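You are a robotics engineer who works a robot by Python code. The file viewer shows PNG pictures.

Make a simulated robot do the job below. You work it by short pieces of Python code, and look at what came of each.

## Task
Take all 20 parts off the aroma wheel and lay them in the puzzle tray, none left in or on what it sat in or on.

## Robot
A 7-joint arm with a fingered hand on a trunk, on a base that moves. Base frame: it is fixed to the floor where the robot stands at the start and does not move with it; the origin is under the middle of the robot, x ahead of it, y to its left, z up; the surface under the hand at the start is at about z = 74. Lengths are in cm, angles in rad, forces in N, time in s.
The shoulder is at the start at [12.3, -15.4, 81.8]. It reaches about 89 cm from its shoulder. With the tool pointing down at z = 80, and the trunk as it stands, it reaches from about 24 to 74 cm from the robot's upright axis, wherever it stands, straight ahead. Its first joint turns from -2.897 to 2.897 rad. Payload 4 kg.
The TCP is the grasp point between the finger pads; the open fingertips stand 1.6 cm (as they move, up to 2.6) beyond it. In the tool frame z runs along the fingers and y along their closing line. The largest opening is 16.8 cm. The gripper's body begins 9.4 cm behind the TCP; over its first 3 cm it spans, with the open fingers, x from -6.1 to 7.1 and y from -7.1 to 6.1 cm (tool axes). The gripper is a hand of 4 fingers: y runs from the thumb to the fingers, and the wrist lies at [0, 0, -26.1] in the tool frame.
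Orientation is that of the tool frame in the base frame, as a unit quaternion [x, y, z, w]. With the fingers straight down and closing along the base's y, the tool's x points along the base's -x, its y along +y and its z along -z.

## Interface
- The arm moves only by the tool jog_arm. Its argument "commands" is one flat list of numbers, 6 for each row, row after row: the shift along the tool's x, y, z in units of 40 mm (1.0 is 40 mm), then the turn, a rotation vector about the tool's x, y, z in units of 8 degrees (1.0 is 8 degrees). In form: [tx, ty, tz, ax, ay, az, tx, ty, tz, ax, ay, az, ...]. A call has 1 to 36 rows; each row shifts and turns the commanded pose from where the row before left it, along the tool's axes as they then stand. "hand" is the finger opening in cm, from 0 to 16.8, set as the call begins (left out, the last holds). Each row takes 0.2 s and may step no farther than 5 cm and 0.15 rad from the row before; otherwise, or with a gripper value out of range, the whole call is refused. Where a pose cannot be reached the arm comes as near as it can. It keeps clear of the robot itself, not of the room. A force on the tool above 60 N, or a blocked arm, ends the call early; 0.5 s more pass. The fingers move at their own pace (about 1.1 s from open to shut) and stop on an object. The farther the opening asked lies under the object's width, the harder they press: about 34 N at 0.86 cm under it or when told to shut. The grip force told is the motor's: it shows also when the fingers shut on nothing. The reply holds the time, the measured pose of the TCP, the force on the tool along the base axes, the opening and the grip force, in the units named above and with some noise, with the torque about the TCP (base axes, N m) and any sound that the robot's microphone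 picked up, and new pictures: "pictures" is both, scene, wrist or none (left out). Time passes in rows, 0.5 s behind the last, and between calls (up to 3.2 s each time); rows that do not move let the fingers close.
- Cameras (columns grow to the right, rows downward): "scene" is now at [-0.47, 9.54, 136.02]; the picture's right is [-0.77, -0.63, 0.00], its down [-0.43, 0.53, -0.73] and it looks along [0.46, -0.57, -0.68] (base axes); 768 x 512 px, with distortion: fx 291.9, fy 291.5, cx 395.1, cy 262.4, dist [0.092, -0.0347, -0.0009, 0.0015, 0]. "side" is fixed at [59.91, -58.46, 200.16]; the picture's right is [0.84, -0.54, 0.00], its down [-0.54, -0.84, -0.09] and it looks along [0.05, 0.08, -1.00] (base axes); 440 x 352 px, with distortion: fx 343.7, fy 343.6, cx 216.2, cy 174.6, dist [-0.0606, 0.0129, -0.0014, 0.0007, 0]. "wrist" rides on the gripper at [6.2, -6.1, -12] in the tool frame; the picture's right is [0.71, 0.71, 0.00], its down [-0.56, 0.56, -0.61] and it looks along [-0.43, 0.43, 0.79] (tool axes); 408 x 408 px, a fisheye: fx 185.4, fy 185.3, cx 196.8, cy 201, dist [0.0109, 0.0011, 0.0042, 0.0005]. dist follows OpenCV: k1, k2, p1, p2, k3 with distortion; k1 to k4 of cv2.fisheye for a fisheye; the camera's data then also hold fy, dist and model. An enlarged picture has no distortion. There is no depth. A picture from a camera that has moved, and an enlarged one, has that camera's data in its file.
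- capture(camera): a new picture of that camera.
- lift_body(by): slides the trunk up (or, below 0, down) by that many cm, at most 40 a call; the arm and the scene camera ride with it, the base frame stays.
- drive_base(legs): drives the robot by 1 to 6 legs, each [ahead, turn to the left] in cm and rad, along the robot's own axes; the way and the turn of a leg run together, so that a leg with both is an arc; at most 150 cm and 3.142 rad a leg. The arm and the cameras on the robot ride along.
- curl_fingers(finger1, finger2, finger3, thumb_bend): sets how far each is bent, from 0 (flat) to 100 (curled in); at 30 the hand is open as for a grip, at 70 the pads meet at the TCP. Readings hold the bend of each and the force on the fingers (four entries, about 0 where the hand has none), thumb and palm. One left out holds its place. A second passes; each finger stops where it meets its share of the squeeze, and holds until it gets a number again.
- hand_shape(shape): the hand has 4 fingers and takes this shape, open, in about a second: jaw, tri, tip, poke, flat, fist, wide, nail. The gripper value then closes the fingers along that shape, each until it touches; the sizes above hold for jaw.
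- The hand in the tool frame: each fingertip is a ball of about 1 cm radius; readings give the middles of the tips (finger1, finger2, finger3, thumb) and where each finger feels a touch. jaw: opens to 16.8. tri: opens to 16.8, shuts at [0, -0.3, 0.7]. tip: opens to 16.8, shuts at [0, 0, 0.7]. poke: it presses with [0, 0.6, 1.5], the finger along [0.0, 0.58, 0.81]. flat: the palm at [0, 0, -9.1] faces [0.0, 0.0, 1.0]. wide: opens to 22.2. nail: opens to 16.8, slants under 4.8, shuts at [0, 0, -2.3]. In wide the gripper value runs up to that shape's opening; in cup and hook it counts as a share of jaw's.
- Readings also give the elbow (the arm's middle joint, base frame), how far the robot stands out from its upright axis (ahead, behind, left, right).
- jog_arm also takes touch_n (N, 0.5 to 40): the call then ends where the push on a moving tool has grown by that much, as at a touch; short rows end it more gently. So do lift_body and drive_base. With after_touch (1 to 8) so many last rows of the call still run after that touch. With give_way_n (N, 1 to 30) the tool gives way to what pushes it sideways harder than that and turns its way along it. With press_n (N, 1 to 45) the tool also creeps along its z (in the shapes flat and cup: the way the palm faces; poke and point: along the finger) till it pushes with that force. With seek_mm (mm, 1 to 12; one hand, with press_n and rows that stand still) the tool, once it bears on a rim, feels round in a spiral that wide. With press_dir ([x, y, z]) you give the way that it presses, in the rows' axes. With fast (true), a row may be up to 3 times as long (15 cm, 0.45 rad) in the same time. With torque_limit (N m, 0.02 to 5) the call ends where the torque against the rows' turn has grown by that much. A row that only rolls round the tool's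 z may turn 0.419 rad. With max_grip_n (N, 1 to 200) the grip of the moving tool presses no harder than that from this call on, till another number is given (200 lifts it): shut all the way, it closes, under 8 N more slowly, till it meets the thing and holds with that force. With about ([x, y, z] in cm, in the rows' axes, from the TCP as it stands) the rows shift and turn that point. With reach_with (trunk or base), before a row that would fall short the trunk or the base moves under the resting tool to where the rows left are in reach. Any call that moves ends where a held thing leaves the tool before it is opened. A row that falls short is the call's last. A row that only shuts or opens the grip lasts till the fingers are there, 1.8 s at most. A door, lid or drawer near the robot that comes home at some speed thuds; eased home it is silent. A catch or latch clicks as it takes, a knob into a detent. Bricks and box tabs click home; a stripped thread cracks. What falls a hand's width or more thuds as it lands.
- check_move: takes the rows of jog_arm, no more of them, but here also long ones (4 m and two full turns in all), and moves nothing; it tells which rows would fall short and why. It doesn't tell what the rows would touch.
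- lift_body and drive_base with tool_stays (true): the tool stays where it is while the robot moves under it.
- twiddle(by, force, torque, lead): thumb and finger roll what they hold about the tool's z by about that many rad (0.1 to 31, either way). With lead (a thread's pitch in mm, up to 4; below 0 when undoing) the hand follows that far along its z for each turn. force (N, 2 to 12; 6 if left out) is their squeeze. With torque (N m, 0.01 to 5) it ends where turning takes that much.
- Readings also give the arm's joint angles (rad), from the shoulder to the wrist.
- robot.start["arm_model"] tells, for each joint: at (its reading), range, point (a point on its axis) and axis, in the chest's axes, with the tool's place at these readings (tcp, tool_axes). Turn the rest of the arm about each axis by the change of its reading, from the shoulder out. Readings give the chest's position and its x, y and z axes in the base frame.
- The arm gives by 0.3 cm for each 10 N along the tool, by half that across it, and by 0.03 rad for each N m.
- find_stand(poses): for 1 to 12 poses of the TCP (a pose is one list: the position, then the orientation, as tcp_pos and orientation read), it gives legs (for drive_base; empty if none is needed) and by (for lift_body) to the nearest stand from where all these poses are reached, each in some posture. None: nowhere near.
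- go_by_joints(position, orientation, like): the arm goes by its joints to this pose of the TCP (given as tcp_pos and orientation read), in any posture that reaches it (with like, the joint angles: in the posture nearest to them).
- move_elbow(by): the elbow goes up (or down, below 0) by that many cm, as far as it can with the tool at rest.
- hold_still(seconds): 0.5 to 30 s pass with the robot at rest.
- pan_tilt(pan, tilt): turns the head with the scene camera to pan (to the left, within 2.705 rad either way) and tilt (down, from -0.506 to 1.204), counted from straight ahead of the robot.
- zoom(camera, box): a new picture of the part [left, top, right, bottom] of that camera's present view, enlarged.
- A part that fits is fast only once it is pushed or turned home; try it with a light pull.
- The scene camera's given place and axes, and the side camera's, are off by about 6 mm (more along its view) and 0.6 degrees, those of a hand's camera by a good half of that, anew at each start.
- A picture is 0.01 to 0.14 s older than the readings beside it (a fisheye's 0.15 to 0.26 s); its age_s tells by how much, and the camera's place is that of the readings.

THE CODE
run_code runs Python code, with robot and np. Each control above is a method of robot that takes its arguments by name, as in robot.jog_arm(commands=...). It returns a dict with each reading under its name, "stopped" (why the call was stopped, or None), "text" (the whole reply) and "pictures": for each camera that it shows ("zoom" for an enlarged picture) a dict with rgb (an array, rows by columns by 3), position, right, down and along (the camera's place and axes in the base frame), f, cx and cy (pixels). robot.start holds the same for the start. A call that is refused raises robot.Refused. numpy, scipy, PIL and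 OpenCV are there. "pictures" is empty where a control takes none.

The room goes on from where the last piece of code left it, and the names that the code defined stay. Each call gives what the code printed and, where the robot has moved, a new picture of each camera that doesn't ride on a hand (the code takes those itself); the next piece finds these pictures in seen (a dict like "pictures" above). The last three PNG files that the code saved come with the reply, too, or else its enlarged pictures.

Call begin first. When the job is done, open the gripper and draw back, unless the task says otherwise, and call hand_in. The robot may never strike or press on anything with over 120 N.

Request:
begin()

```text
The code runs in /workdir/runs/start0.
clock: 0.0
tcp_pos: [38.81, -24.05, 93.64]
orientation: [0.0, 1.0, 0.0, 0.0]
contact_force: [0.5, 0.1, 0.6]
wrist_torque: [-0.02, 0.01, 0.0]
finger_gap: 16.78
grip_force: 0.1
shape: jaw
bend: [30.0, 30.0, 30.0, 30.0]
finger forces: [0.0, 0.0, 0.0, 0.0, 0.1, 0.0]
fingertips: [[9.28, -0.11, 0.73], [-0.01, 9.33, 0.71], [-9.27, -0.01, 0.61], [-0.01, -9.3, 0.7]]
joint angles: [1.18, -0.726, -0.136, 1.709, -0.532, 1.569, -1.494]
elbow: [12.33, -15.28, 116.06]
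trunk travel left (down, up): [-38.1, 20.9]
robot x, y, heading: [-0.03, -0.01, -0.002]
stands out: [49.3, 25.5, 26.7, 34.6]
chest position: [0.02, 0.0, 89.75]
chest axes: [[1.0, 0.0, 0.0], [0.0, 1.0, 0.0], [0.0, 0.0, 1.0]]
head pan, tilt: [-0.885, 0.747]
at 0 s; pictures: scene, side
```

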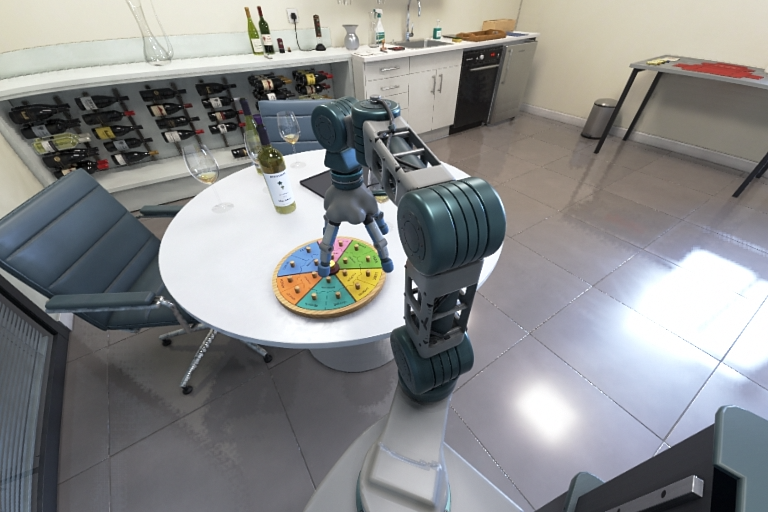

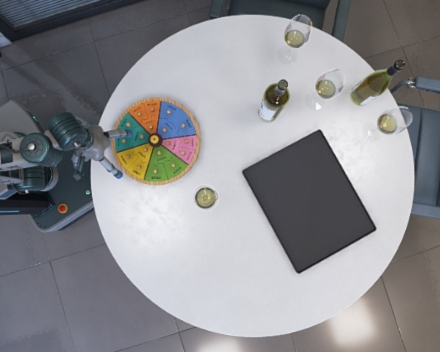

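```python
import numpy as np, time
from PIL import Image
print(robot.start.keys())
print(robot.start['arm_model'])
for k,v in robot.start['pictures'].items():
    print(k,{a:b for a,b in v.items() if a!='rgb'})
r=robot.zoom(camera='side',box=[100,85,210,195]); print(r['text']); z1=r['pictures']['zoom']; print({a:b for a,b in z1.items() if a!='rgb'}, z1['rgb'].shape)
Image.fromarray(z1['rgb']).save('a.png')
r=robot.zoom(camera='scene',box=[265,215,405,325]); z2=r['pictures']['zoom']; Image.fromarray(z2['rgb']).save('b.png')
r=robot.zoom(camera='side',box=[225,115,395,285]); z3=r['pictures']['zoom']; Image.fromarray(z3['rgb']).save('c.png')
```

```text
dict_keys(['stopped', 'text', 'clock', 'tcp_pos', 'orientation', 'contact_force', 'wrist_torque', 'finger_gap', 'grip_force', 'shape', 'bend', 'finger forces', 'fingertips', 'joint angles', 'elbow', 'trunk travel left (down, up)', 'robot x, y, heading', 'stands out', 'chest position', 'chest axes', 'head pan, tilt', 'pictures', 'arm_model'])
{'at': [1.18019, -0.72518, -0.13526, 1.7085, -0.53145, 1.5687, -1.49435], 'range': [[-2.86234, 2.86234], [-2.35619, 2.35619], [-1.46608, 2.05949], [0.03491, 2.56563], [-1.46608, 1.46608], [-2.00713, 2.00713], [-3.00197, 3.00197]], 'point': [[6.0, 0.0, -15.97], [12.32, -15.35, -7.97], [12.32, -15.35, 0.01], [12.34, -15.35, 26.48], [31.35, -24.65, 30.03], [38.82, -24.08, 30.01], [38.82, -24.07, 23.01]], 'axis': [[0.0, 0.0, -1.0], [0.0, 0.0, -1.0], [0.4394, 0.8983, 0.0], [0.4394, 0.8983, 0.0], [-0.0021, 0.001, -1.0], [-0.0765, 0.9971, 0.0011], [0.0001, 0.0011, -1.0]], 'slides': [False, False, False, False, False, False, False], 'tcp': [38.82, -24.05, 3.93], 'tool_axes': [[-1.0, 0.0, -0.0001], [0.0, 1.0, 0.0011], [0.0001, 0.0011, -1.0]]}
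scene {'position': array([ -0.47,   9.54, 136.02]), 'right': array([-0.7738, -0.6335,  0.    ]), 'down': array([-0.4305,  0.5259, -0.7336]), 'along': array([ 0.4647, -0.5676, -0.6796]), 'f': 291.9, 'cx': 395.1, 'cy': 262.4, 'fy': 291.5, 'dist': array([ 0.092 , -0.0347, -0.0009,  0.0015,  0.    ]), 'model': 'radial', 'age_s': 0.026}
wrist {'position': array([ 32.76, -30.36, 105.76]), 'right': array([-0.7078,  0.7064,  0.0018]), 'down': array([0.557 , 0.5565, 0.6164]), 'along': array([ 0.4344,  0.4374, -0.7873]), 'f': 185.4, 'cx': 196.8, 'cy': 201.0, 'fy': 185.3, 'dist': array([0.0109, 0.0011, 0.0042, 0.0005]), 'model': 'fisheye', 'age_s': 0.229}
side {'position': array([ 59.91, -58.46, 200.16]), 'right': array([ 0.8406, -0.5417,  0.    ]), 'down': array([-0.5393, -0.8369, -0.0938]), 'along': array([ 0.0508,  0.0788, -0.9956]), 'f': 343.7, 'cx': 216.2, 'cy': 174.6, 'fy': 343.6, 'dist': array([-0.0606,  0.0129, -0.0014,  0.0007,  0.    ]), 'model': 'radial', 'age_s': 0.064}
3.16 times; it has an f, cx and cy of its own
{'position': array([ 59.91, -58.46, 200.16]), 'right': array([ 0.8406, -0.5417,  0.    ]), 'down': array([-0.5393, -0.8369, -0.0938]), 'along': array([ 0.0508,  0.0788, -0.9956]), 'f': 1084.9, 'cx': 415.0, 'cy': 285.6, 'age_s': 0.064} (351, 440, 3)
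at 0 s; pictures: a.png, b.png, c.png
```

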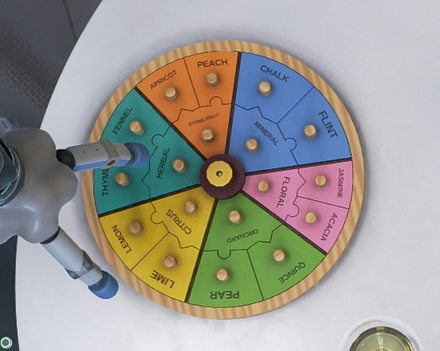

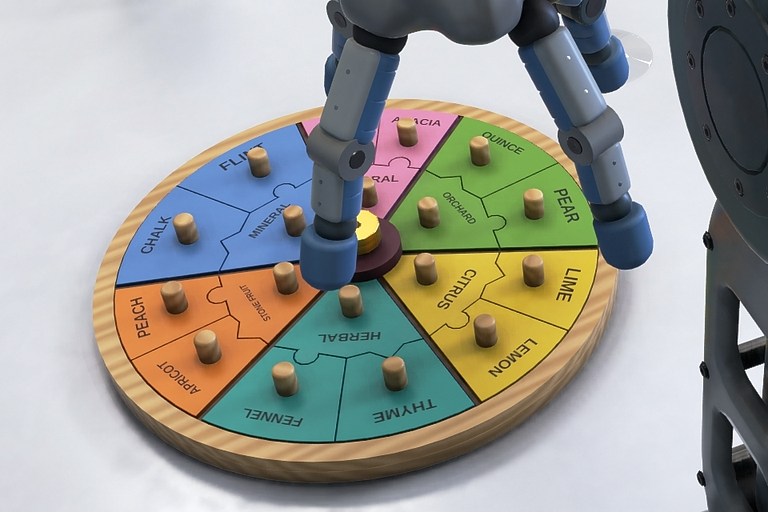

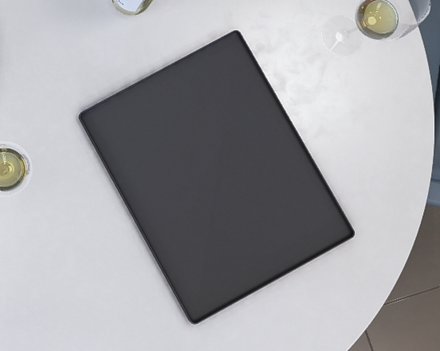

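```python
import cv2
from scipy.spatial.transform import Rotation as Rot
def ray(c,u,v):
    f=c['f']; fy=c.get('fy',f)
    K=np.array([[f,0,c['cx']],[0,fy,c['cy']],[0,0,1.]])
    p=np.array([[[u,v]]],float)
    if 'dist' in c and c.get('model')=='fisheye':
        x,y=cv2.fisheye.undistortPoints(p,K,np.array(c['dist'],float))[0,0]
    elif 'dist' in c:
        x,y=cv2.undistortPoints(p,K,np.array(c['dist'],float))[0,0]
    else:
        x,y=(u-c['cx'])/f,(v-c['cy'])/fy
    d=x*np.array(c['right'])+y*np.array(c['down'])+np.array(c['along'])
    return np.array(c['position'],float),d/np.linalg.norm(d)
def onz(c,u,v,z):
    o,d=ray(c,u,v); return o+d*(z-o[2])/d[2]
def proj(c,P):
    P=np.atleast_2d(np.array(P,float))-np.array(c['position'])
    X=np.stack([P@c['right'],P@c['down'],P@c['along']],1)
    f=c['f']; fy=c.get('fy',f)
    K=np.array([[f,0,c['cx']],[0,fy,c['cy']],[0,0,1.]])
    if 'dist' in c and c.get('model')=='fisheye':
        return cv2.fisheye.projectPoints(X[None],np.zeros(3),np.zeros(3),K,np.array(c['dist'],float))[0][0]
    return cv2.projectPoints(X,np.zeros(3),np.zeros(3),K,np.array(c.get('dist',np.zeros(5)),float))[0][:,0]
def tri(rays):
    A=np.zeros((3,3));b=np.zeros(3)
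    for o,d in rays:
        M=np.eye(3)-np.outer(d,d);A+=M;b+=M@o
    p=np.linalg.solve(A,b)
    return p,[round(float(np.linalg.norm(np.cross(p-o,d))),2) for o,d in rays]
np.set_printoptions(precision=2,suppress=True,linewidth=150)
S0=robot.start['pictures']
for n,(u,v) in dict(a=(79,116),b=(238,29),c=(356,235),d=(193,325)).items(): print('tray',n,onz(z3,u,v,75.5))
print('hub',onz(z1,221,173,78))
for n,a,b in [('chalk',(265,87),(184,220)),('flint',(310,130),(259,153)),('pear',(223,274),(533,195)),('lemon',(134,227),(484,322)),('apricot',(170,92),(206,338)),('fennel',(136,127),(285,369))]:
    print(n,tri([ray(z1,*a),ray(z2,*b)]))
for n,(u,v) in dict(glass=(206,198),bottle=(268,113),g2=(316,103),g3=(288,55)).items(): print(n,onz(S0['side'],u,v,74))
for (u,v) in [(91,175),(414,175),(255,14),(255,337)]: print('table',onz(S0['side'],u,v,74))
r=robot.zoom(camera='side',box=[125,110,185,170]); Image.fromarray(r['pictures']['zoom']['rgb']).resize((880,702),Image.LANCZOS).save('a.png')
r=robot.capture(camera='wrist'); Image.fromarray(r['pictures']['wrist']['rgb']).resize((816,816),Image.LANCZOS).save('b.png')
r=robot.zoom(camera='scene',box=[150,80,520,330]); Image.fromarray(r['pictures']['zoom']['rgb']).save('c.png')
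```

```text
tray a [ 74.84 -52.82  75.5 ]
tray b [107.99 -55.19  75.5 ]
tray c [104.55 -97.24  75.5 ]
tray d [ 71.46 -94.5   75.5 ]
hub [ 54.51 -25.93  78.  ]
chalk (array([ 63.81, -20.25,  77.04]), [0.48, 0.48])
flint (array([ 65.42, -27.43,  77.1 ]), [0.56, 0.56])
pear (array([ 48.15, -36.07,  77.07]), [0.48, 0.48])
lemon (array([ 42.51, -25.96,  77.22]), [0.43, 0.43])
apricot (array([ 54.25, -14.81,  77.15]), [0.47, 0.47])
fennel (array([ 48.78, -16.19,  77.16]), [0.46, 0.46])
glass [ 58.54 -53.69  74.  ]
bottle [ 95.32 -39.47  74.  ]
g2 [112.84 -46.06  74.  ]
g3 [114.56 -24.6   74.  ]
table [ 27.12 -23.4   74.  ]
table [128.65 -88.88  74.  ]
table [113.19  -3.73  74.  ]
table [  46.33 -105.15   74.  ]
at 0 s; pictures: a.png, b.png, c.png
```

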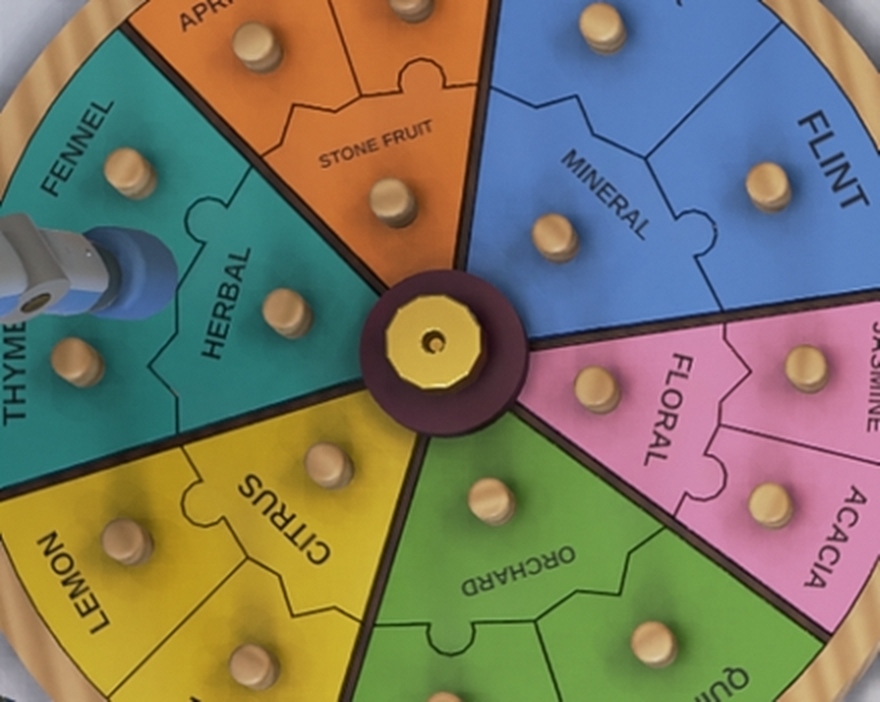

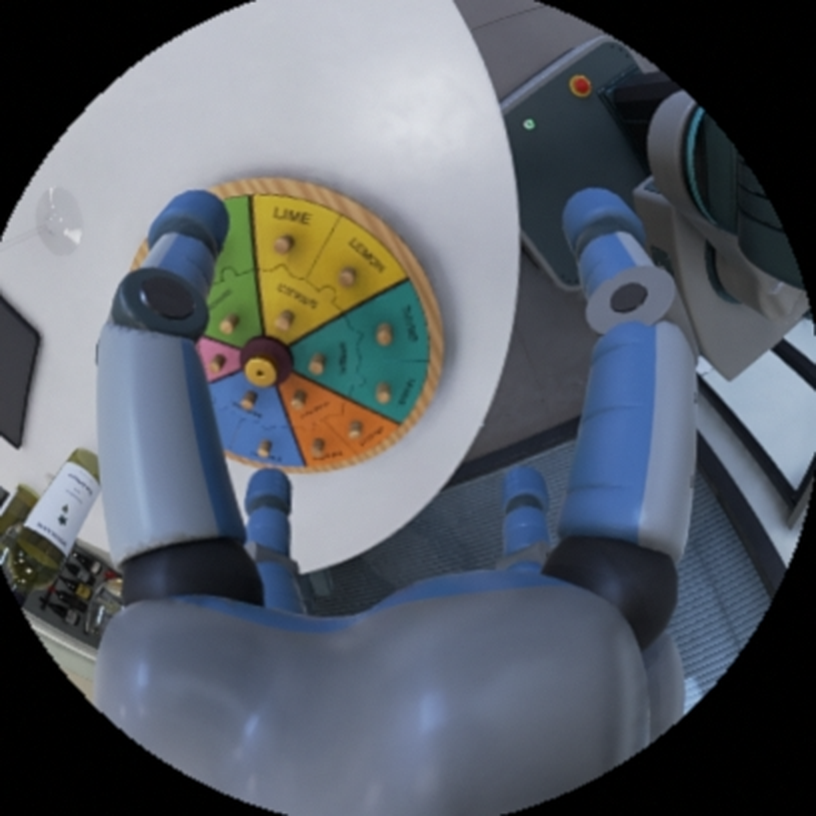

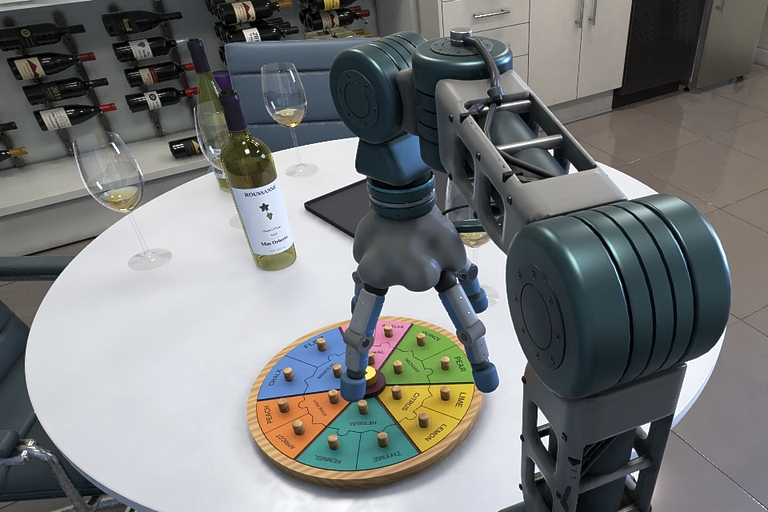

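```python
r=robot.zoom(camera='side',box=[0,60,200,260]); zz=r['pictures']['zoom']; Image.fromarray(zz['rgb']).resize((880,702),Image.LANCZOS).save('a.png')
# table circle
im=S0['side']['rgb'].astype(float).mean(2)
from scipy.ndimage import map_coordinates
pts=[]
for a in np.radians(np.arange(0,360,5)):
    rr=np.arange(150,175,0.25)
    u=253+rr*np.cos(a); v=175+rr*np.sin(a)
    p=map_coordinates(im,[v,u],order=1,mode='nearest')
    g=np.gradient(p); i=np.argmin(g)
    pts.append(onz(S0['side'],u[i],v[i],74)[:2])
pts=np.array(pts)
from scipy.optimize import least_squares
s=least_squares(lambda x:np.linalg.norm(pts-x[:2],axis=1)-x[2],[79,-55,60],loss='cauchy',f_scale=0.2); print(s.x)
TABLE=s.x
r=robot.pan_tilt(pan=-1.5,tilt=0.8); Image.fromarray(r['pictures']['scene']['rgb']).save('b.png'); print(r['text'])
r=robot.pan_tilt(pan=0.0,tilt=1.2); Image.fromarray(r['pictures']['scene']['rgb']).save('c.png'); print(r['pictures']['scene']['position'])
```

```text
[ 79.1  -53.99  60.63]
clock: 1.4
tcp_pos: [38.81, -24.05, 93.64]
orientation: [0.0, 1.0, 0.0, 0.0]
contact_force: [-0.3, 0.0, 0.0]
wrist_torque: [0.02, -0.01, 0.02]
finger_gap: 16.78
grip_force: 0.1
shape: jaw
bend: [30.0, 30.0, 30.0, 30.0]
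finger forces: [0.0, 0.2, 0.0, 0.1, 0.0, 0.0]
fingertips: [[9.28, -0.11, 0.73], [-0.01, 9.33, 0.71], [-9.27, -0.01, 0.61], [-0.01, -9.3, 0.7]]
joint angles: [1.18, -0.726, -0.136, 1.709, -0.532, 1.569, -1.494]
elbow: [12.33, -15.28, 116.06]
trunk travel left (down, up): [-38.1, 20.9]
robot x, y, heading: [-0.03, -0.01, -0.002]
stands out: [49.3, 25.5, 26.7, 34.6]
chest position: [0.02, 0.0, 89.75]
chest axes: [[1.0, 0.0, 0.0], [0.0, 1.0, 0.0001], [0.0, -0.0001, 1.0]]
head pan, tilt: [-1.499, 0.799]
[ -0.19  16.29 132.67]
at 3 s; pictures: scene, side, a.png, b.png, c.png
```

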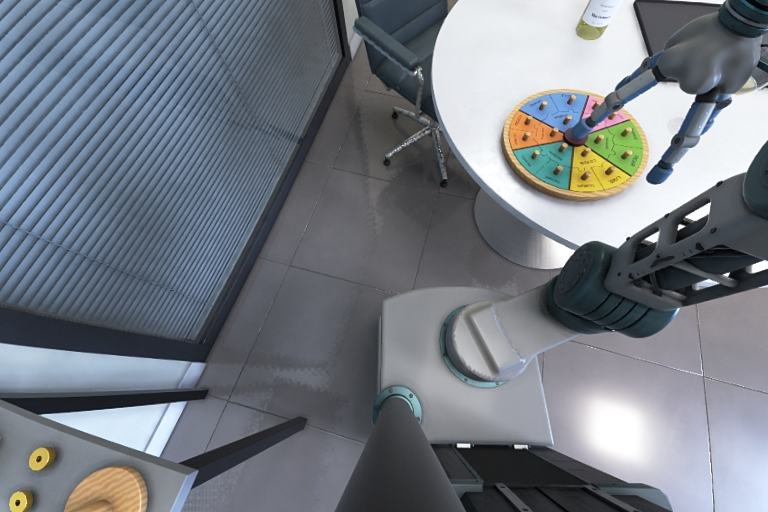

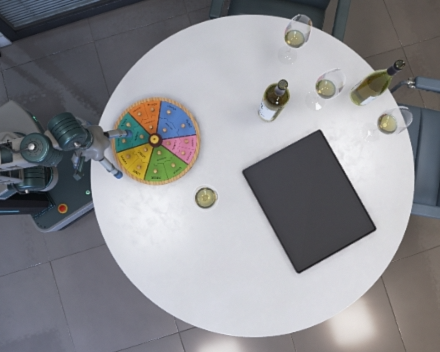

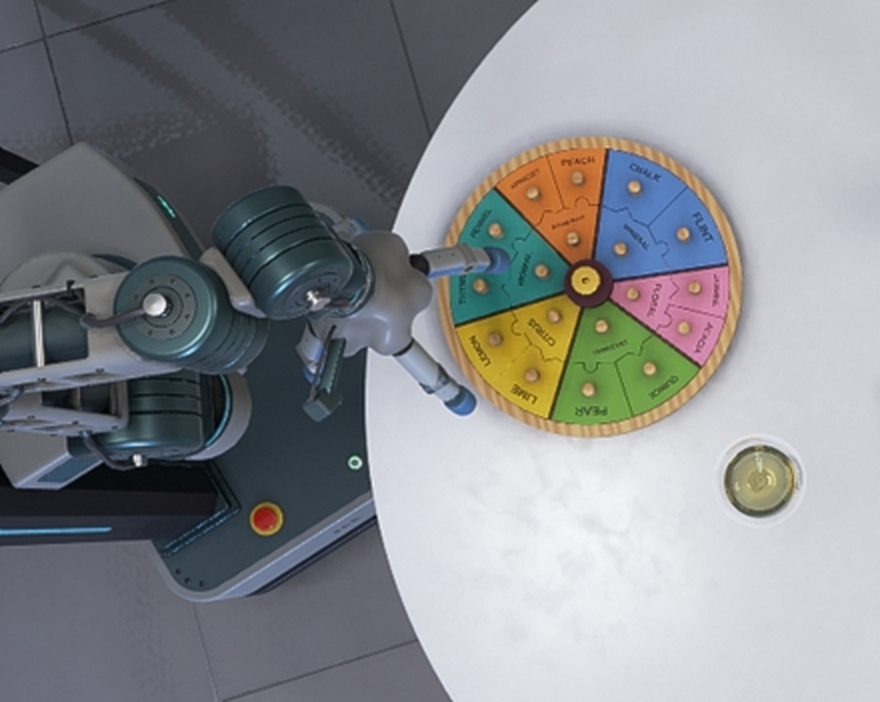

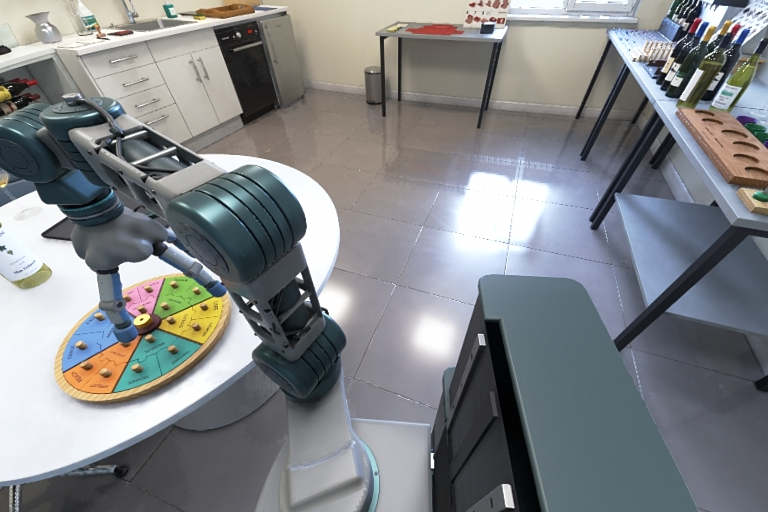

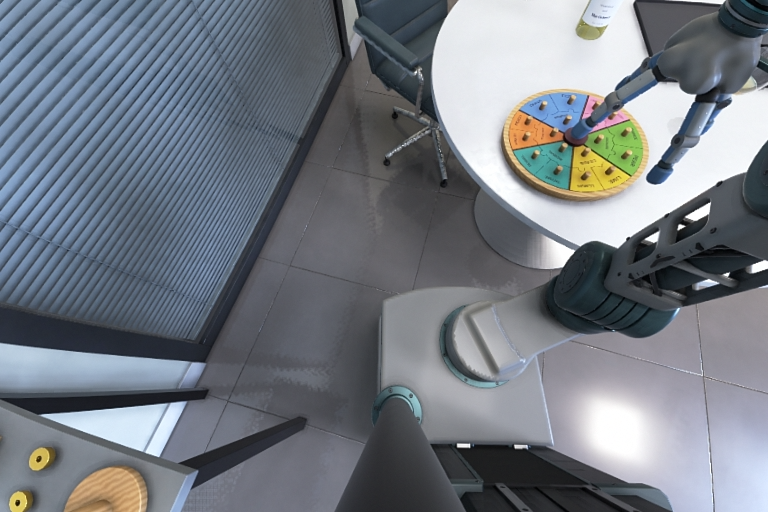

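```python
t0=time.time()
DOWN=[0,1,0,0]
print(robot.find_stand(poses=[[54.5,-26,78]+DOWN,[90,-75,78]+DOWN])['text'])
print(robot.find_stand(poses=[[54.5,-15,78]+DOWN,[79,-58,78]+DOWN,[103,-60,78]+DOWN,[100,-92,78]+DOWN,[76,-90,78]+DOWN])['text'])
print(robot.find_stand(poses=[[79,-58,78]+DOWN,[103,-60,78]+DOWN,[100,-92,78]+DOWN,[76,-90,78]+DOWN])['text'])
print(time.time()-t0)
cdown=seen['scene']
r=robot.lift_body(by=19,tool_stays=True); print(r['text']); print(time.time()-t0)
r=robot.capture(camera='wrist'); w=r['pictures']['wrist']; Image.fromarray(w['rgb']).resize((816,816),Image.LANCZOS).save('b.png')
for sh in ['tip','nail','tri','jaw']:
    r=robot.hand_shape(shape=sh); print(sh,r['fingertips'],r['bend'],r['finger_gap'])
print(time.time()-t0)
```

```text
legs: [[0.0, -1.166], [57.12, 0.0], [0.0, 1.428]]
by: 20.0
legs: None
by: None
legs: [[0.0, -1.19], [80.78, 0.0], [0.0, 1.714]]
by: 20.0
0.6647491455078125
clock: 4.7
tcp_pos: [38.82, -24.04, 93.6]
orientation: [0.0, 1.0, 0.0, 0.0]
contact_force: [-0.9, 0.2, 0.6]
wrist_torque: [0.0, 0.02, 0.01]
finger_gap: 16.78
grip_force: 0.1
shape: jaw
bend: [30.0, 30.0, 30.0, 30.0]
finger forces: [0.0, 0.1, 0.1, 0.0, 0.1, 0.0]
fingertips: [[9.28, -0.11, 0.73], [-0.01, 9.33, 0.71], [-9.27, -0.01, 0.61], [-0.01, -9.3, 0.7]]
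joint angles: [1.094, -0.684, -0.201, 1.78, -0.192, 1.562, -1.787]
elbow: [12.19, -14.05, 116.33]
out of reach, approached as far as the arm can: row 1
trunk travel left (down, up): [-38.3, 20.7]
robot x, y, heading: [-0.03, -0.01, -0.002]
stands out: [49.3, 25.5, 26.7, 34.6]
chest position: [-0.13, -0.03, 89.92]
chest axes: [[1.0, 0.0, -0.0001], [0.0, 1.0, -0.0001], [0.0001, 0.0001, 1.0]]
head pan, tilt: [0.0, 1.199]
1.4362883567810059
tip [[12.22, 0.04, -1.06], [-0.01, 9.33, 0.71], [-12.25, 0.02, -1.08], [-0.01, -9.3, 0.7]] [7.0, 30.0, 7.0, 30.0] 16.78
nail [[12.45, -0.02, -1.21], [-0.01, 9.33, 0.71], [-12.34, -0.1, -1.28], [-0.01, -9.3, 0.7]] [5.0, 30.0, 5.0, 30.0] 16.78
tri [[9.51, -0.01, 0.56], [-0.01, 9.33, 0.71], [-9.51, 0.04, 0.56], [-0.01, -9.3, 0.7]] [29.0, 30.0, 29.0, 30.0] 16.78
jaw [[9.36, 0.01, 0.57], [-0.01, 9.33, 0.71], [-9.34, 0.04, 0.59], [-0.01, -9.3, 0.7]] [30.0, 30.0, 30.0, 30.0] 16.78
4.832850933074951
at 8 s; pictures: scene, side, b.png
```

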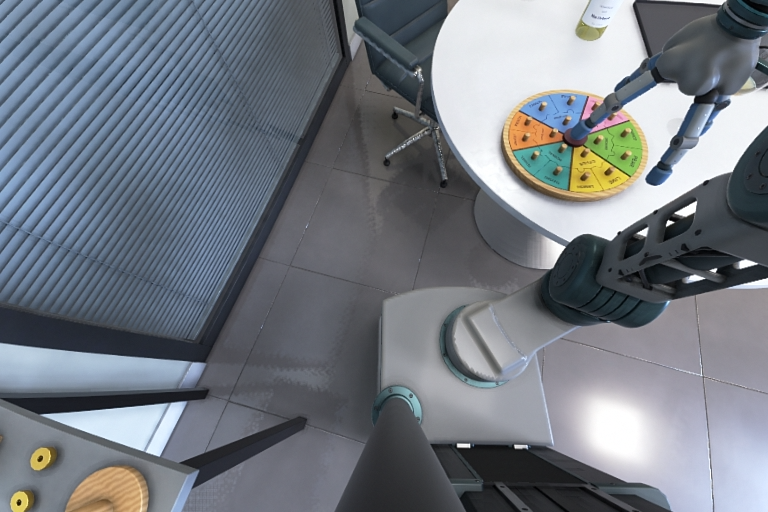

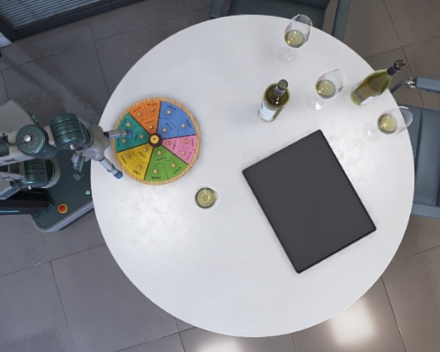

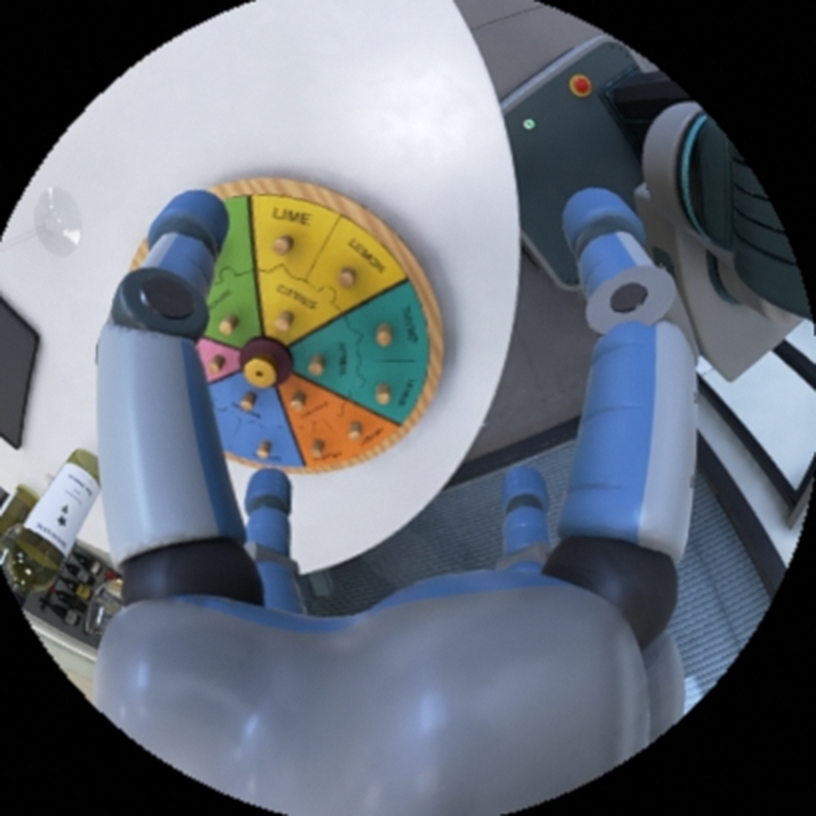

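```python
def Rof(r): return Rot.from_quat(r['orientation'])
def save(c,name,s=1):
    im=Image.fromarray(c['rgb'])
    if s!=1: im=im.resize((int(im.width*s),int(im.height*s)),Image.LANCZOS)
    im.save(name)
def brief(r,tag=''):
    print(tag,'t',r['clock'],'p',r['tcp_pos'],'q',r['orientation'],'F',r['contact_force'],'gap',r['finger_gap'],'grip',r['grip_force'],'stop',r['stopped'])
    std=('clock','tcp_pos','orientation','contact_force','wrist_torque','finger_gap','grip_force','shape','bend','finger forces','fingertips','joint angles','elbow','trunk travel','robot x','stands out','chest','head pan')
    for l in r['text'].split('\n'):
        if l and not l.startswith(std): print('   !!',l)
w_lo=w
r=robot.lift_body(by=20); print(r['text'])
w_hi=robot.capture(camera='wrist')['pictures']['wrist']; save(w_hi,'a.png',2)
save(robot.zoom(camera='wrist',box=[260,10,408,210])['pictures']['zoom'],'b.png',2)
save(robot.zoom(camera='side',box=[0,80,140,240])['pictures']['zoom'],'c.png',2)
```

```text
clock: 11.2
tcp_pos: [38.86, -24.03, 113.63]
orientation: [0.0, 1.0, 0.0, 0.0]
contact_force: [0.2, -0.7, -0.5]
wrist_torque: [0.02, -0.01, -0.01]
finger_gap: 16.78
grip_force: 0.0
shape: jaw
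bend: [30.0, 30.0, 30.0, 30.0]
finger forces: [0.0, 0.0, 0.0, 0.0, 0.0, 0.0]
fingertips: [[9.36, 0.01, 0.57], [-0.01, 9.33, 0.71], [-9.34, 0.04, 0.59], [-0.01, -9.3, 0.7]]
joint angles: [1.072, -0.717, -0.213, 1.789, 0.037, 1.566, -1.962]
elbow: [11.82, -14.0, 136.36]
trunk travel left (down, up): [-58.3, 0.7]
robot x, y, heading: [-0.03, -0.01, -0.002]
stands out: [49.4, 25.5, 26.7, 34.6]
chest position: [-0.04, 0.16, 109.81]
chest axes: [[1.0, 0.0, 0.0], [0.0, 1.0, 0.0001], [0.0, -0.0001, 1.0]]
head pan, tilt: [0.0, 1.199]
at 11 s; pictures: scene, side, a.png, b.png, c.png
```

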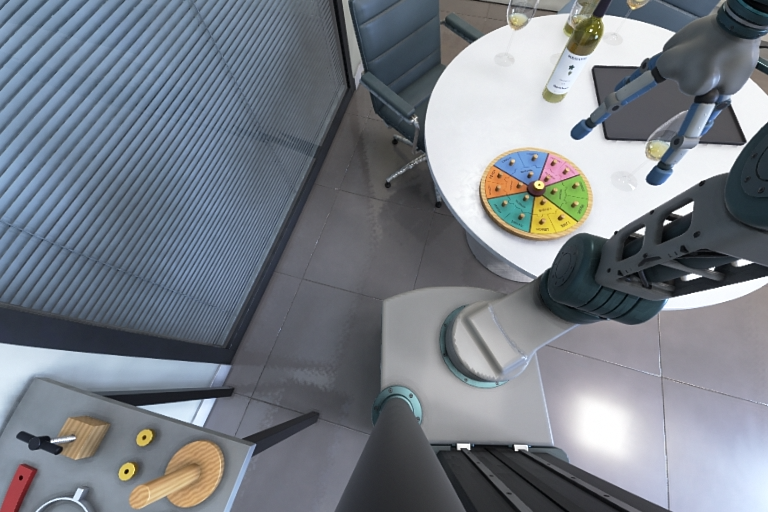

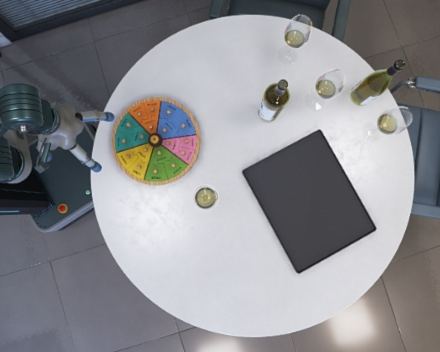

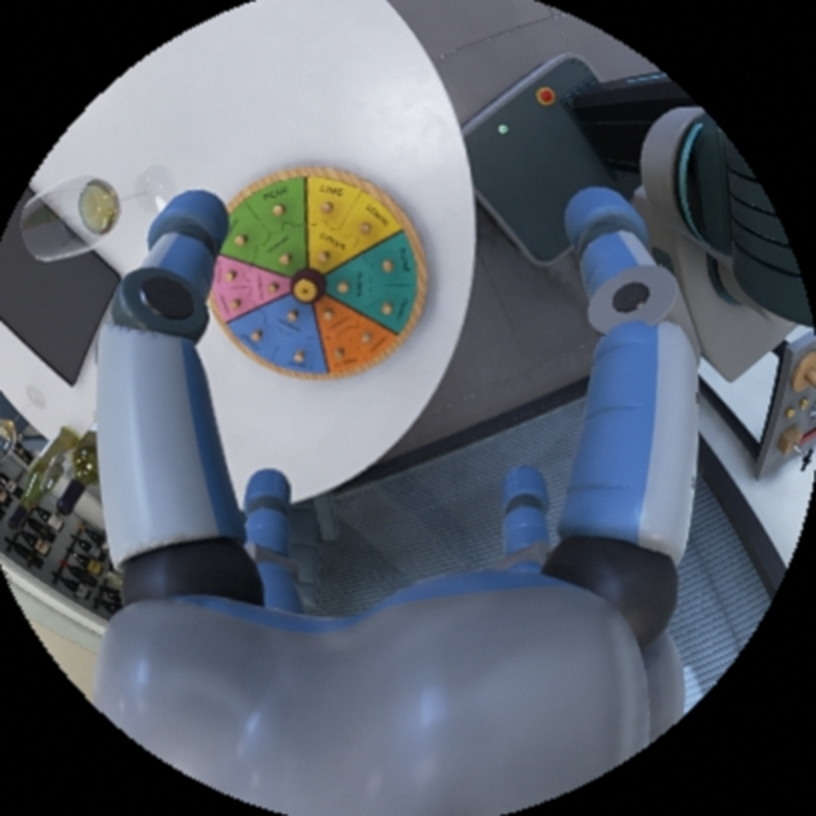

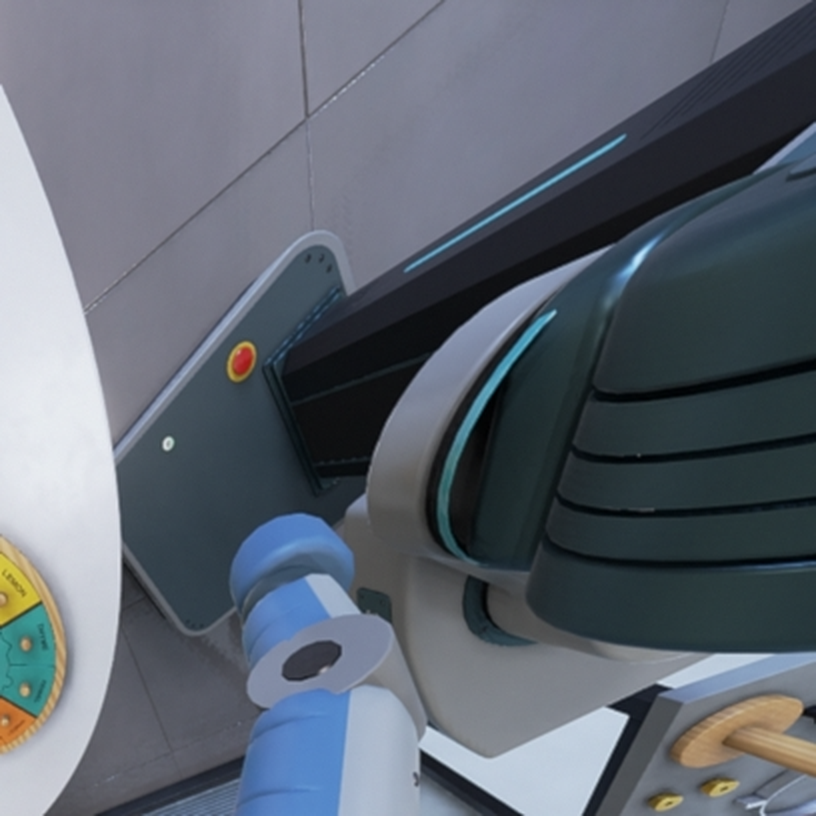

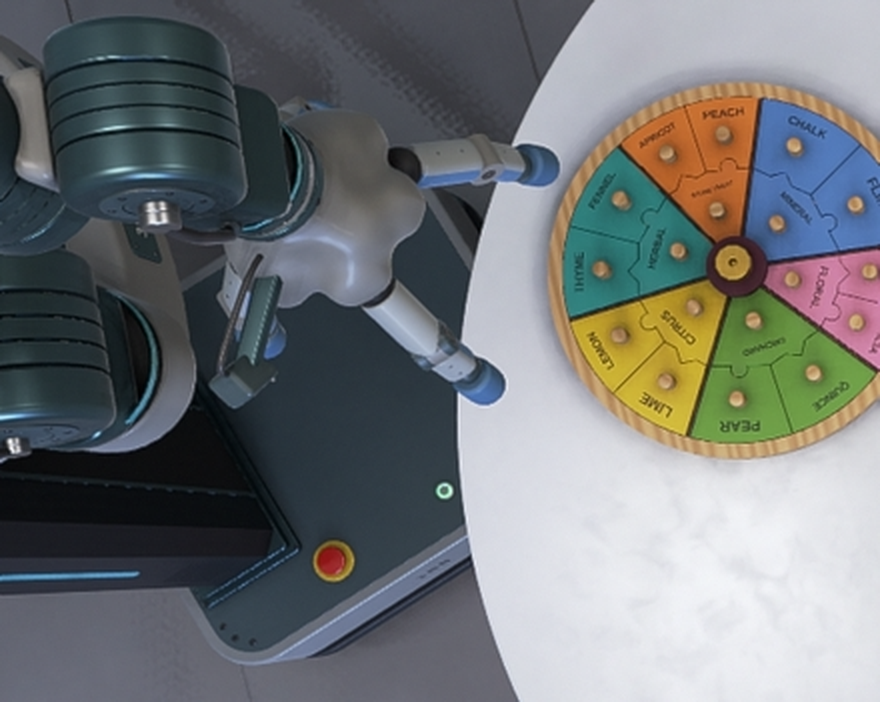

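```python
AM=robot.start['arm_model']
def fk(q):
    R=np.eye(3); t=np.zeros(3); P=[]
    for i in range(7):
        p=np.array(AM['point'][i]); a=np.array(AM['axis'][i]); a=a/np.linalg.norm(a)
        P.append(R@p+t)
        Ri=Rot.from_rotvec(a*(q[i]-AM['at'][i])).as_matrix()
        t=R@(p-Ri@p)+t; R=R@Ri
    return R@np.array(AM['tcp'])+t, R@np.array(AM['tool_axes']).T, np.array(P)
last=r
def upd(r):
    global last
    if 'tcp_pos' in r: last=r
    return r
def Rdown(yaw=0,lean=None):
    R=Rot.from_euler('z',yaw,degrees=True)*Rot.from_quat([0,1,0,0])
    if lean is not None: R=Rot.from_rotvec(np.radians(lean))*R
    return R
def rows_to(p0,R0,p1,R1,step=3.0,astep=0.12,ease=False):
    p0=np.array(p0,float);p1=np.array(p1,float)
    rv=(R0.inv()*R1).as_rotvec()
    n=max(1,int(np.ceil(max(np.linalg.norm(p1-p0)/step,np.linalg.norm(rv)/astep))))
    s=np.linspace(0,1,n+1)
    if ease and n>1:
        d=np.array([0.3,0.65]+[1]*(n-1)+[0.65,0.3]); s=np.r_[0,np.cumsum(d)/d.sum()]
    rows=[]
    for a,b in zip(s[:-1],s[1:]):
        Rk=R0*Rot.from_rotvec(rv*a)
        rows.append(list(Rk.inv().apply((p1-p0)*(b-a))/4)+list(np.degrees(rv*(b-a))/8))
    return rows
def flat(rows): return [float(x) for r in rows for x in r]
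def move(p=None,R=None,step=3.0,astep=0.12,ease=True,quiet=True,**kw):
    p0=np.array(last['tcp_pos']);R0=Rof(last)
    if p is None:p=p0
    if R is None:R=R0
    rows=rows_to(p0,R0,p,R,step,astep,ease)
    for i in range(0,len(rows),36):
        r=upd(robot.jog_arm(commands=flat(rows[i:i+36]),**kw))
        if r['stopped']: break
    if not quiet or r['stopped'] or 'out of reach' in r['text']: brief(r)
    return r
def chk(p,R):
    rows=rows_to(last['tcp_pos'],Rof(last),p,R,5,0.2)
    return robot.check_move(commands=flat(rows))['text']
p,Rm,P=fk(last['joint angles']); print(p+last['chest position'],Rm,P+last['chest position'])
print(fk([0]*7))
print(chk([52,0,100],Rdown(90,[0,25,0])))
print(chk([52,0,100],Rdown(135,[0,25,0])))
```

```text
[ 38.76 -23.93 113.58] [[-1.  0. -0.]
 [ 0.  1. -0.]
 [ 0. -0. -1.]] [[  5.96   0.16  93.84]
 [ 13.9  -14.42 101.84]
 [ 13.9  -14.42 109.82]
 [ 11.99 -13.7  136.21]
 [ 31.85 -21.06 139.7 ]
 [ 38.77 -23.92 139.66]
 [ 38.77 -23.92 132.66]]
(array([22.59,  0.01, 80.96]), array([[-0., -1., -0.],
       [ 1., -0.,  0.],
       [-0., -0.,  1.]]), array([[  6.  ,   0.  , -15.97],
       [ 22.6 ,  -0.  ,  -7.97],
       [ 22.6 ,  -0.  ,   0.01],
       [ 26.19,   0.01,  26.24],
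       [ 22.59,   0.01,  47.39],
       [ 22.59,   0.  ,  54.88],
       [ 22.59,   0.01,  61.88]]))
every row is in reach
fingertips at the last pose, as now bent (base frame): [[51.7, -9.5, 99.5], [43.2, -0.1, 103.4], [51.7, 9.3, 99.5], [60.1, -0.1, 95.5]]
every row is in reach
fingertips at the last pose, as now bent (base frame): [[57.7, -6.7, 96.7], [45.7, -6.6, 102.2], [45.7, 6.6, 102.4], [57.6, 6.5, 96.7]]
at 11 s; pictures: scene, side
```

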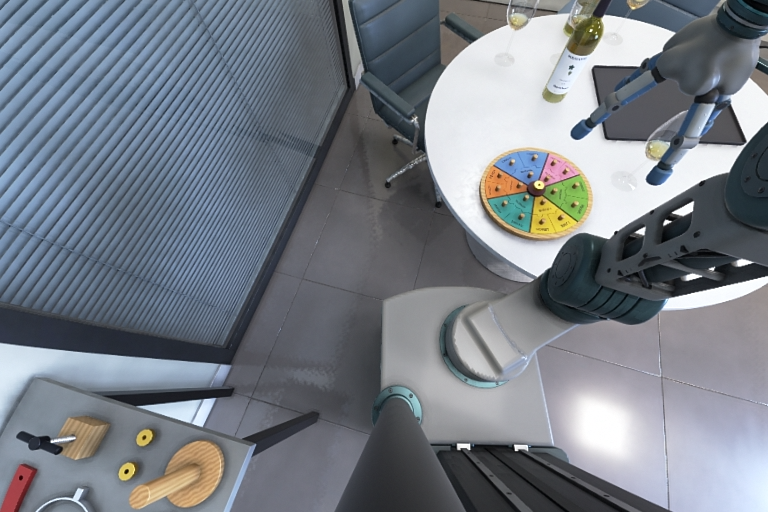

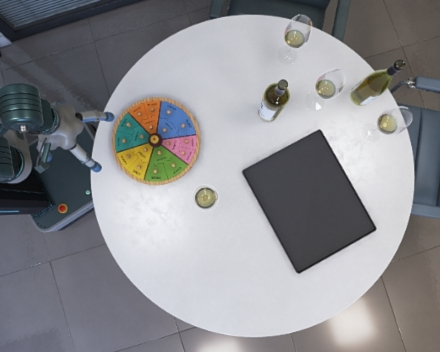

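```python
r=move([50,-8,105],Rdown(70),hand=16.8); brief(r); print(r['joint angles'])
r=move([50,-8,93],Rdown(135,[0,35,0])); brief(r); print(r['joint angles'],r['elbow'])
w=robot.capture(camera='wrist')['pictures']['wrist']; save(w,'a.png',2); print(w['position'])
wz=robot.zoom(camera='wrist',box=[100,60,300,260])['pictures']['zoom']; save(wz,'b.png',2)
```

```text
t 14.4 p [49.95, -8.13, 104.9] q [-0.574, 0.819, 0.002, 0.0] F [0.3, -0.8, 0.2] gap 16.78 grip 0.1 stop None
   !! joints allow a turn about the tool's z of: [6.109, -0.349]
[0.838, -0.96, 0.042, 1.824, -0.014, 1.278, -2.658]
 t 17.7 p [50.06, -8.04, 93.07] q [0.881, -0.365, -0.276, 0.117] F [0.1, -0.5, 0.7] gap 16.78 grip 0.1 stop None
   !! joints allow a turn about the tool's z of: [6.283, -0.349]
[0.557, -0.422, 0.848, 1.293, -1.168, 1.656, -2.871] [42.06, -11.95, 124.53]
[64.04 -8.06 98.01]
at 18 s; pictures: scene, side, a.png, b.png
```

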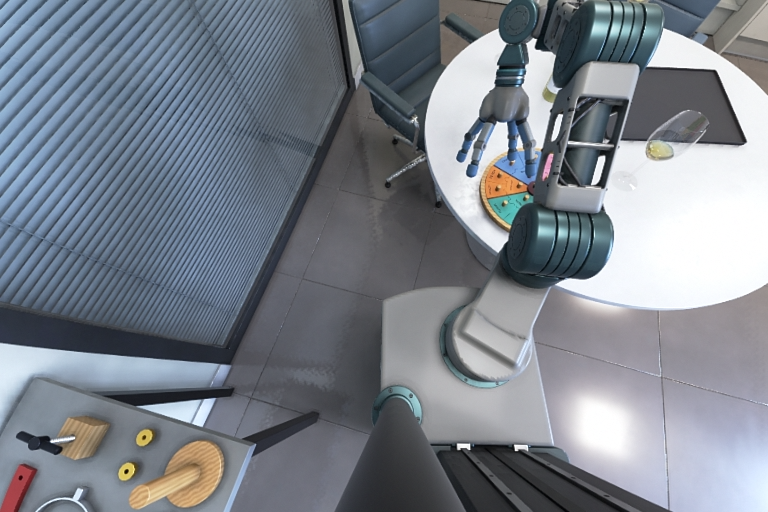

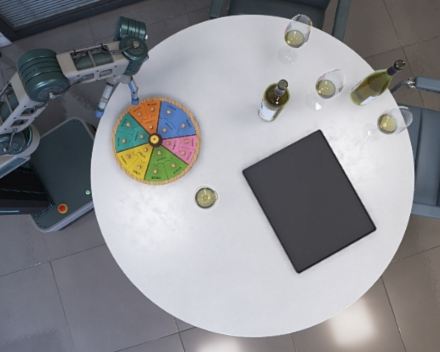

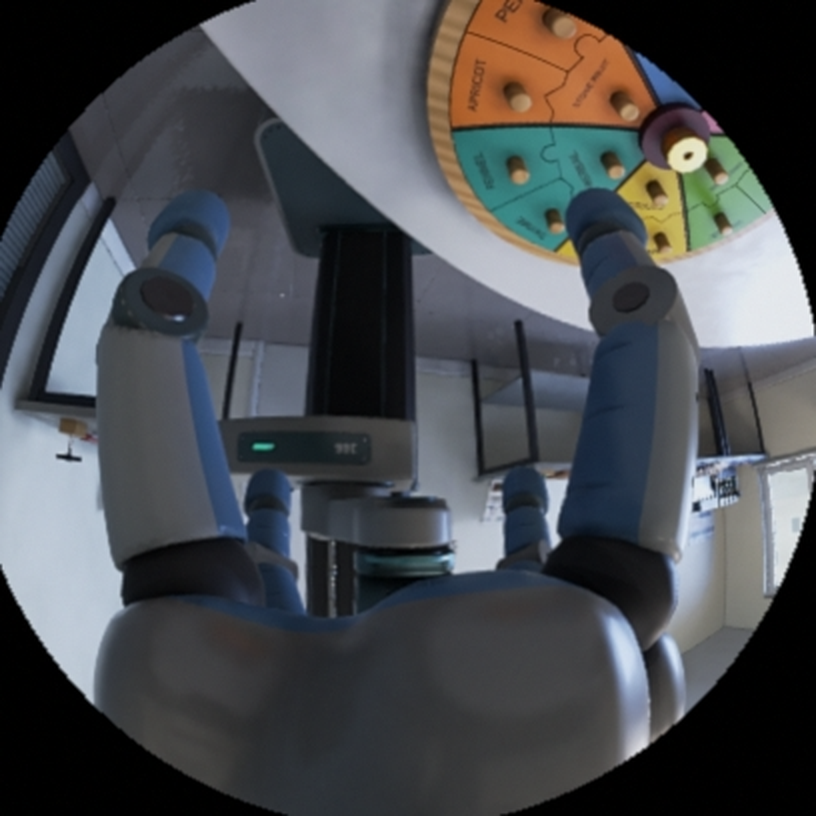

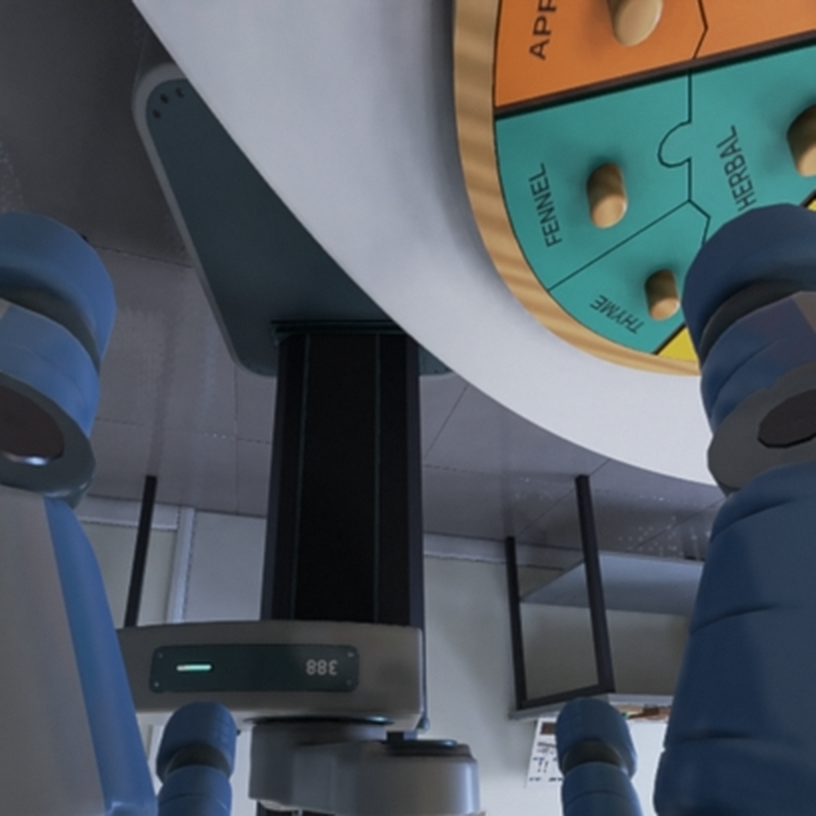

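```python
def onx(c,u,v,x):
    o,d=ray(c,u,v); return o+d*(x-o[0])/d[0]
for uv in [(380,300),(440,287),(500,293),(552,444),(432,444),(463,446),(521,446)]: print('carriage top',onz(cdown,*uv,93.8-20.0))
for uv in [(290,620),(290,716),(421,630),(421,728),(120,630)]: print('front',onx(wz,uv[0]/2,uv[1]/2,19))
for uv in [(474,205),(480,235),(500,256),(530,267),(560,269)]:
    p=onz(cdown,*uv,1.5); print('foot',p,np.linalg.norm(p[:2]-TABLE[:2]))
for uv in [(308,345),(320,362),(350,372),(390,362)]:
    p=onz(S0['scene'],*uv,1.5); print('foot',p,np.linalg.norm(p[:2]-TABLE[:2]))
for z in (22,26,30):
    print(z,[onz(wz,u/2,v/2,z) for u,v in [(135,85),(165,65),(240,372),(272,322),(405,322),(450,372)]])
for z in (22,26,30):
    print(z,[onz(zz,u/2,v/2,z) for u,v in [(205,600),(240,535),(165,553),(370,520)]])
print(robot.find_stand(poses=[[54.5,-15,78]+DOWN,[65,-22,78]+DOWN,[79,-58,78]+DOWN,[100,-62,78]+DOWN,[98,-90,78]+DOWN,[76,-90,78]+DOWN])['text'])
r=upd(robot.pan_tilt(pan=-2.3,tilt=0.8)); save(r['pictures']['scene'],'a.png')
r=upd(robot.pan_tilt(pan=-0.9,tilt=0.95))
```

```text
carriage top [14.44 19.4  73.8 ]
carriage top [17.22  6.91 73.8 ]
carriage top [15.98 -5.25 73.8 ]
carriage top [-10.11 -10.04  73.8 ]
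carriage top [-10.47  10.05  73.8 ]
carriage top [-10.7    4.83  73.8 ]
carriage top [-10.51  -4.87  73.8 ]
front [19.    0.71 85.94]
front [19.    0.29 94.12]
front [ 19.   -10.65  86.89]
front [ 19.   -10.48  95.13]
front [19.   15.36 86.76]
foot [ 82.74 -24.45   1.5 ] 29.76658120311813
foot [ 65.5  -25.81   1.5 ] 31.293900055503723
foot [ 54.19 -34.11   1.5 ] 31.875572677685387
foot [ 48.54 -47.15   1.5 ] 31.315398526162372
foot [ 47.54 -60.48   1.5 ] 32.21755765905009
foot [ 86.53 -25.97   1.5 ] 28.99050111836501
foot [ 74.43 -23.75   1.5 ] 30.60348426525292
foot [ 59.31 -29.39   1.5 ] 31.580139759560875
foot [ 47.72 -45.32   1.5 ] 32.553234959281575
22 [array([21.97, 21.55, 22.  ]), array([23.83, 17.29, 22.  ]), array([-25.91,  22.22,  22.  ]), array([-13.16,  13.03,  22.  ]), array([-13.29, -10.83,  22.  ]), array([-26.17, -20.26,  22.  ])]
26 [array([24.18, 19.99, 26.  ]), array([25.94, 15.96, 26.  ]), array([-21.18,  20.62,  26.  ]), array([-9.09, 11.92, 26.  ]), array([ -9.22, -10.69,  26.  ]), array([-21.43, -19.62,  26.  ])]
30 [array([26.4 , 18.43, 30.  ]), array([28.06, 14.62, 30.  ]), array([-16.44,  19.03,  30.  ]), array([-5.03, 10.81, 30.  ]), array([ -5.15, -10.54,  30.  ]), array([-16.68, -18.97,  30.  ])]
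22 [array([-22.11, -21.42,  22.  ]), array([-12.79, -15.87,  22.  ]), array([-23.67, -12.07,  22.  ]), array([  4.9 , -24.58,  22.  ])]
26 [array([-20.27, -22.25,  26.  ]), array([-11.15, -16.83,  26.  ]), array([-21.79, -13.11,  26.  ]), array([  6.13, -25.34,  26.  ])]
30 [array([-18.43, -23.08,  30.  ]), array([ -9.52, -17.78,  30.  ]), array([-19.92, -14.15,  30.  ]), array([  7.37, -26.1 ,  30.  ])]
legs: [[0.0, -1.19], [80.78, 0.0], [0.0, 1.714]]
by: 0.0
at 22 s; pictures: scene, side, a.png
```

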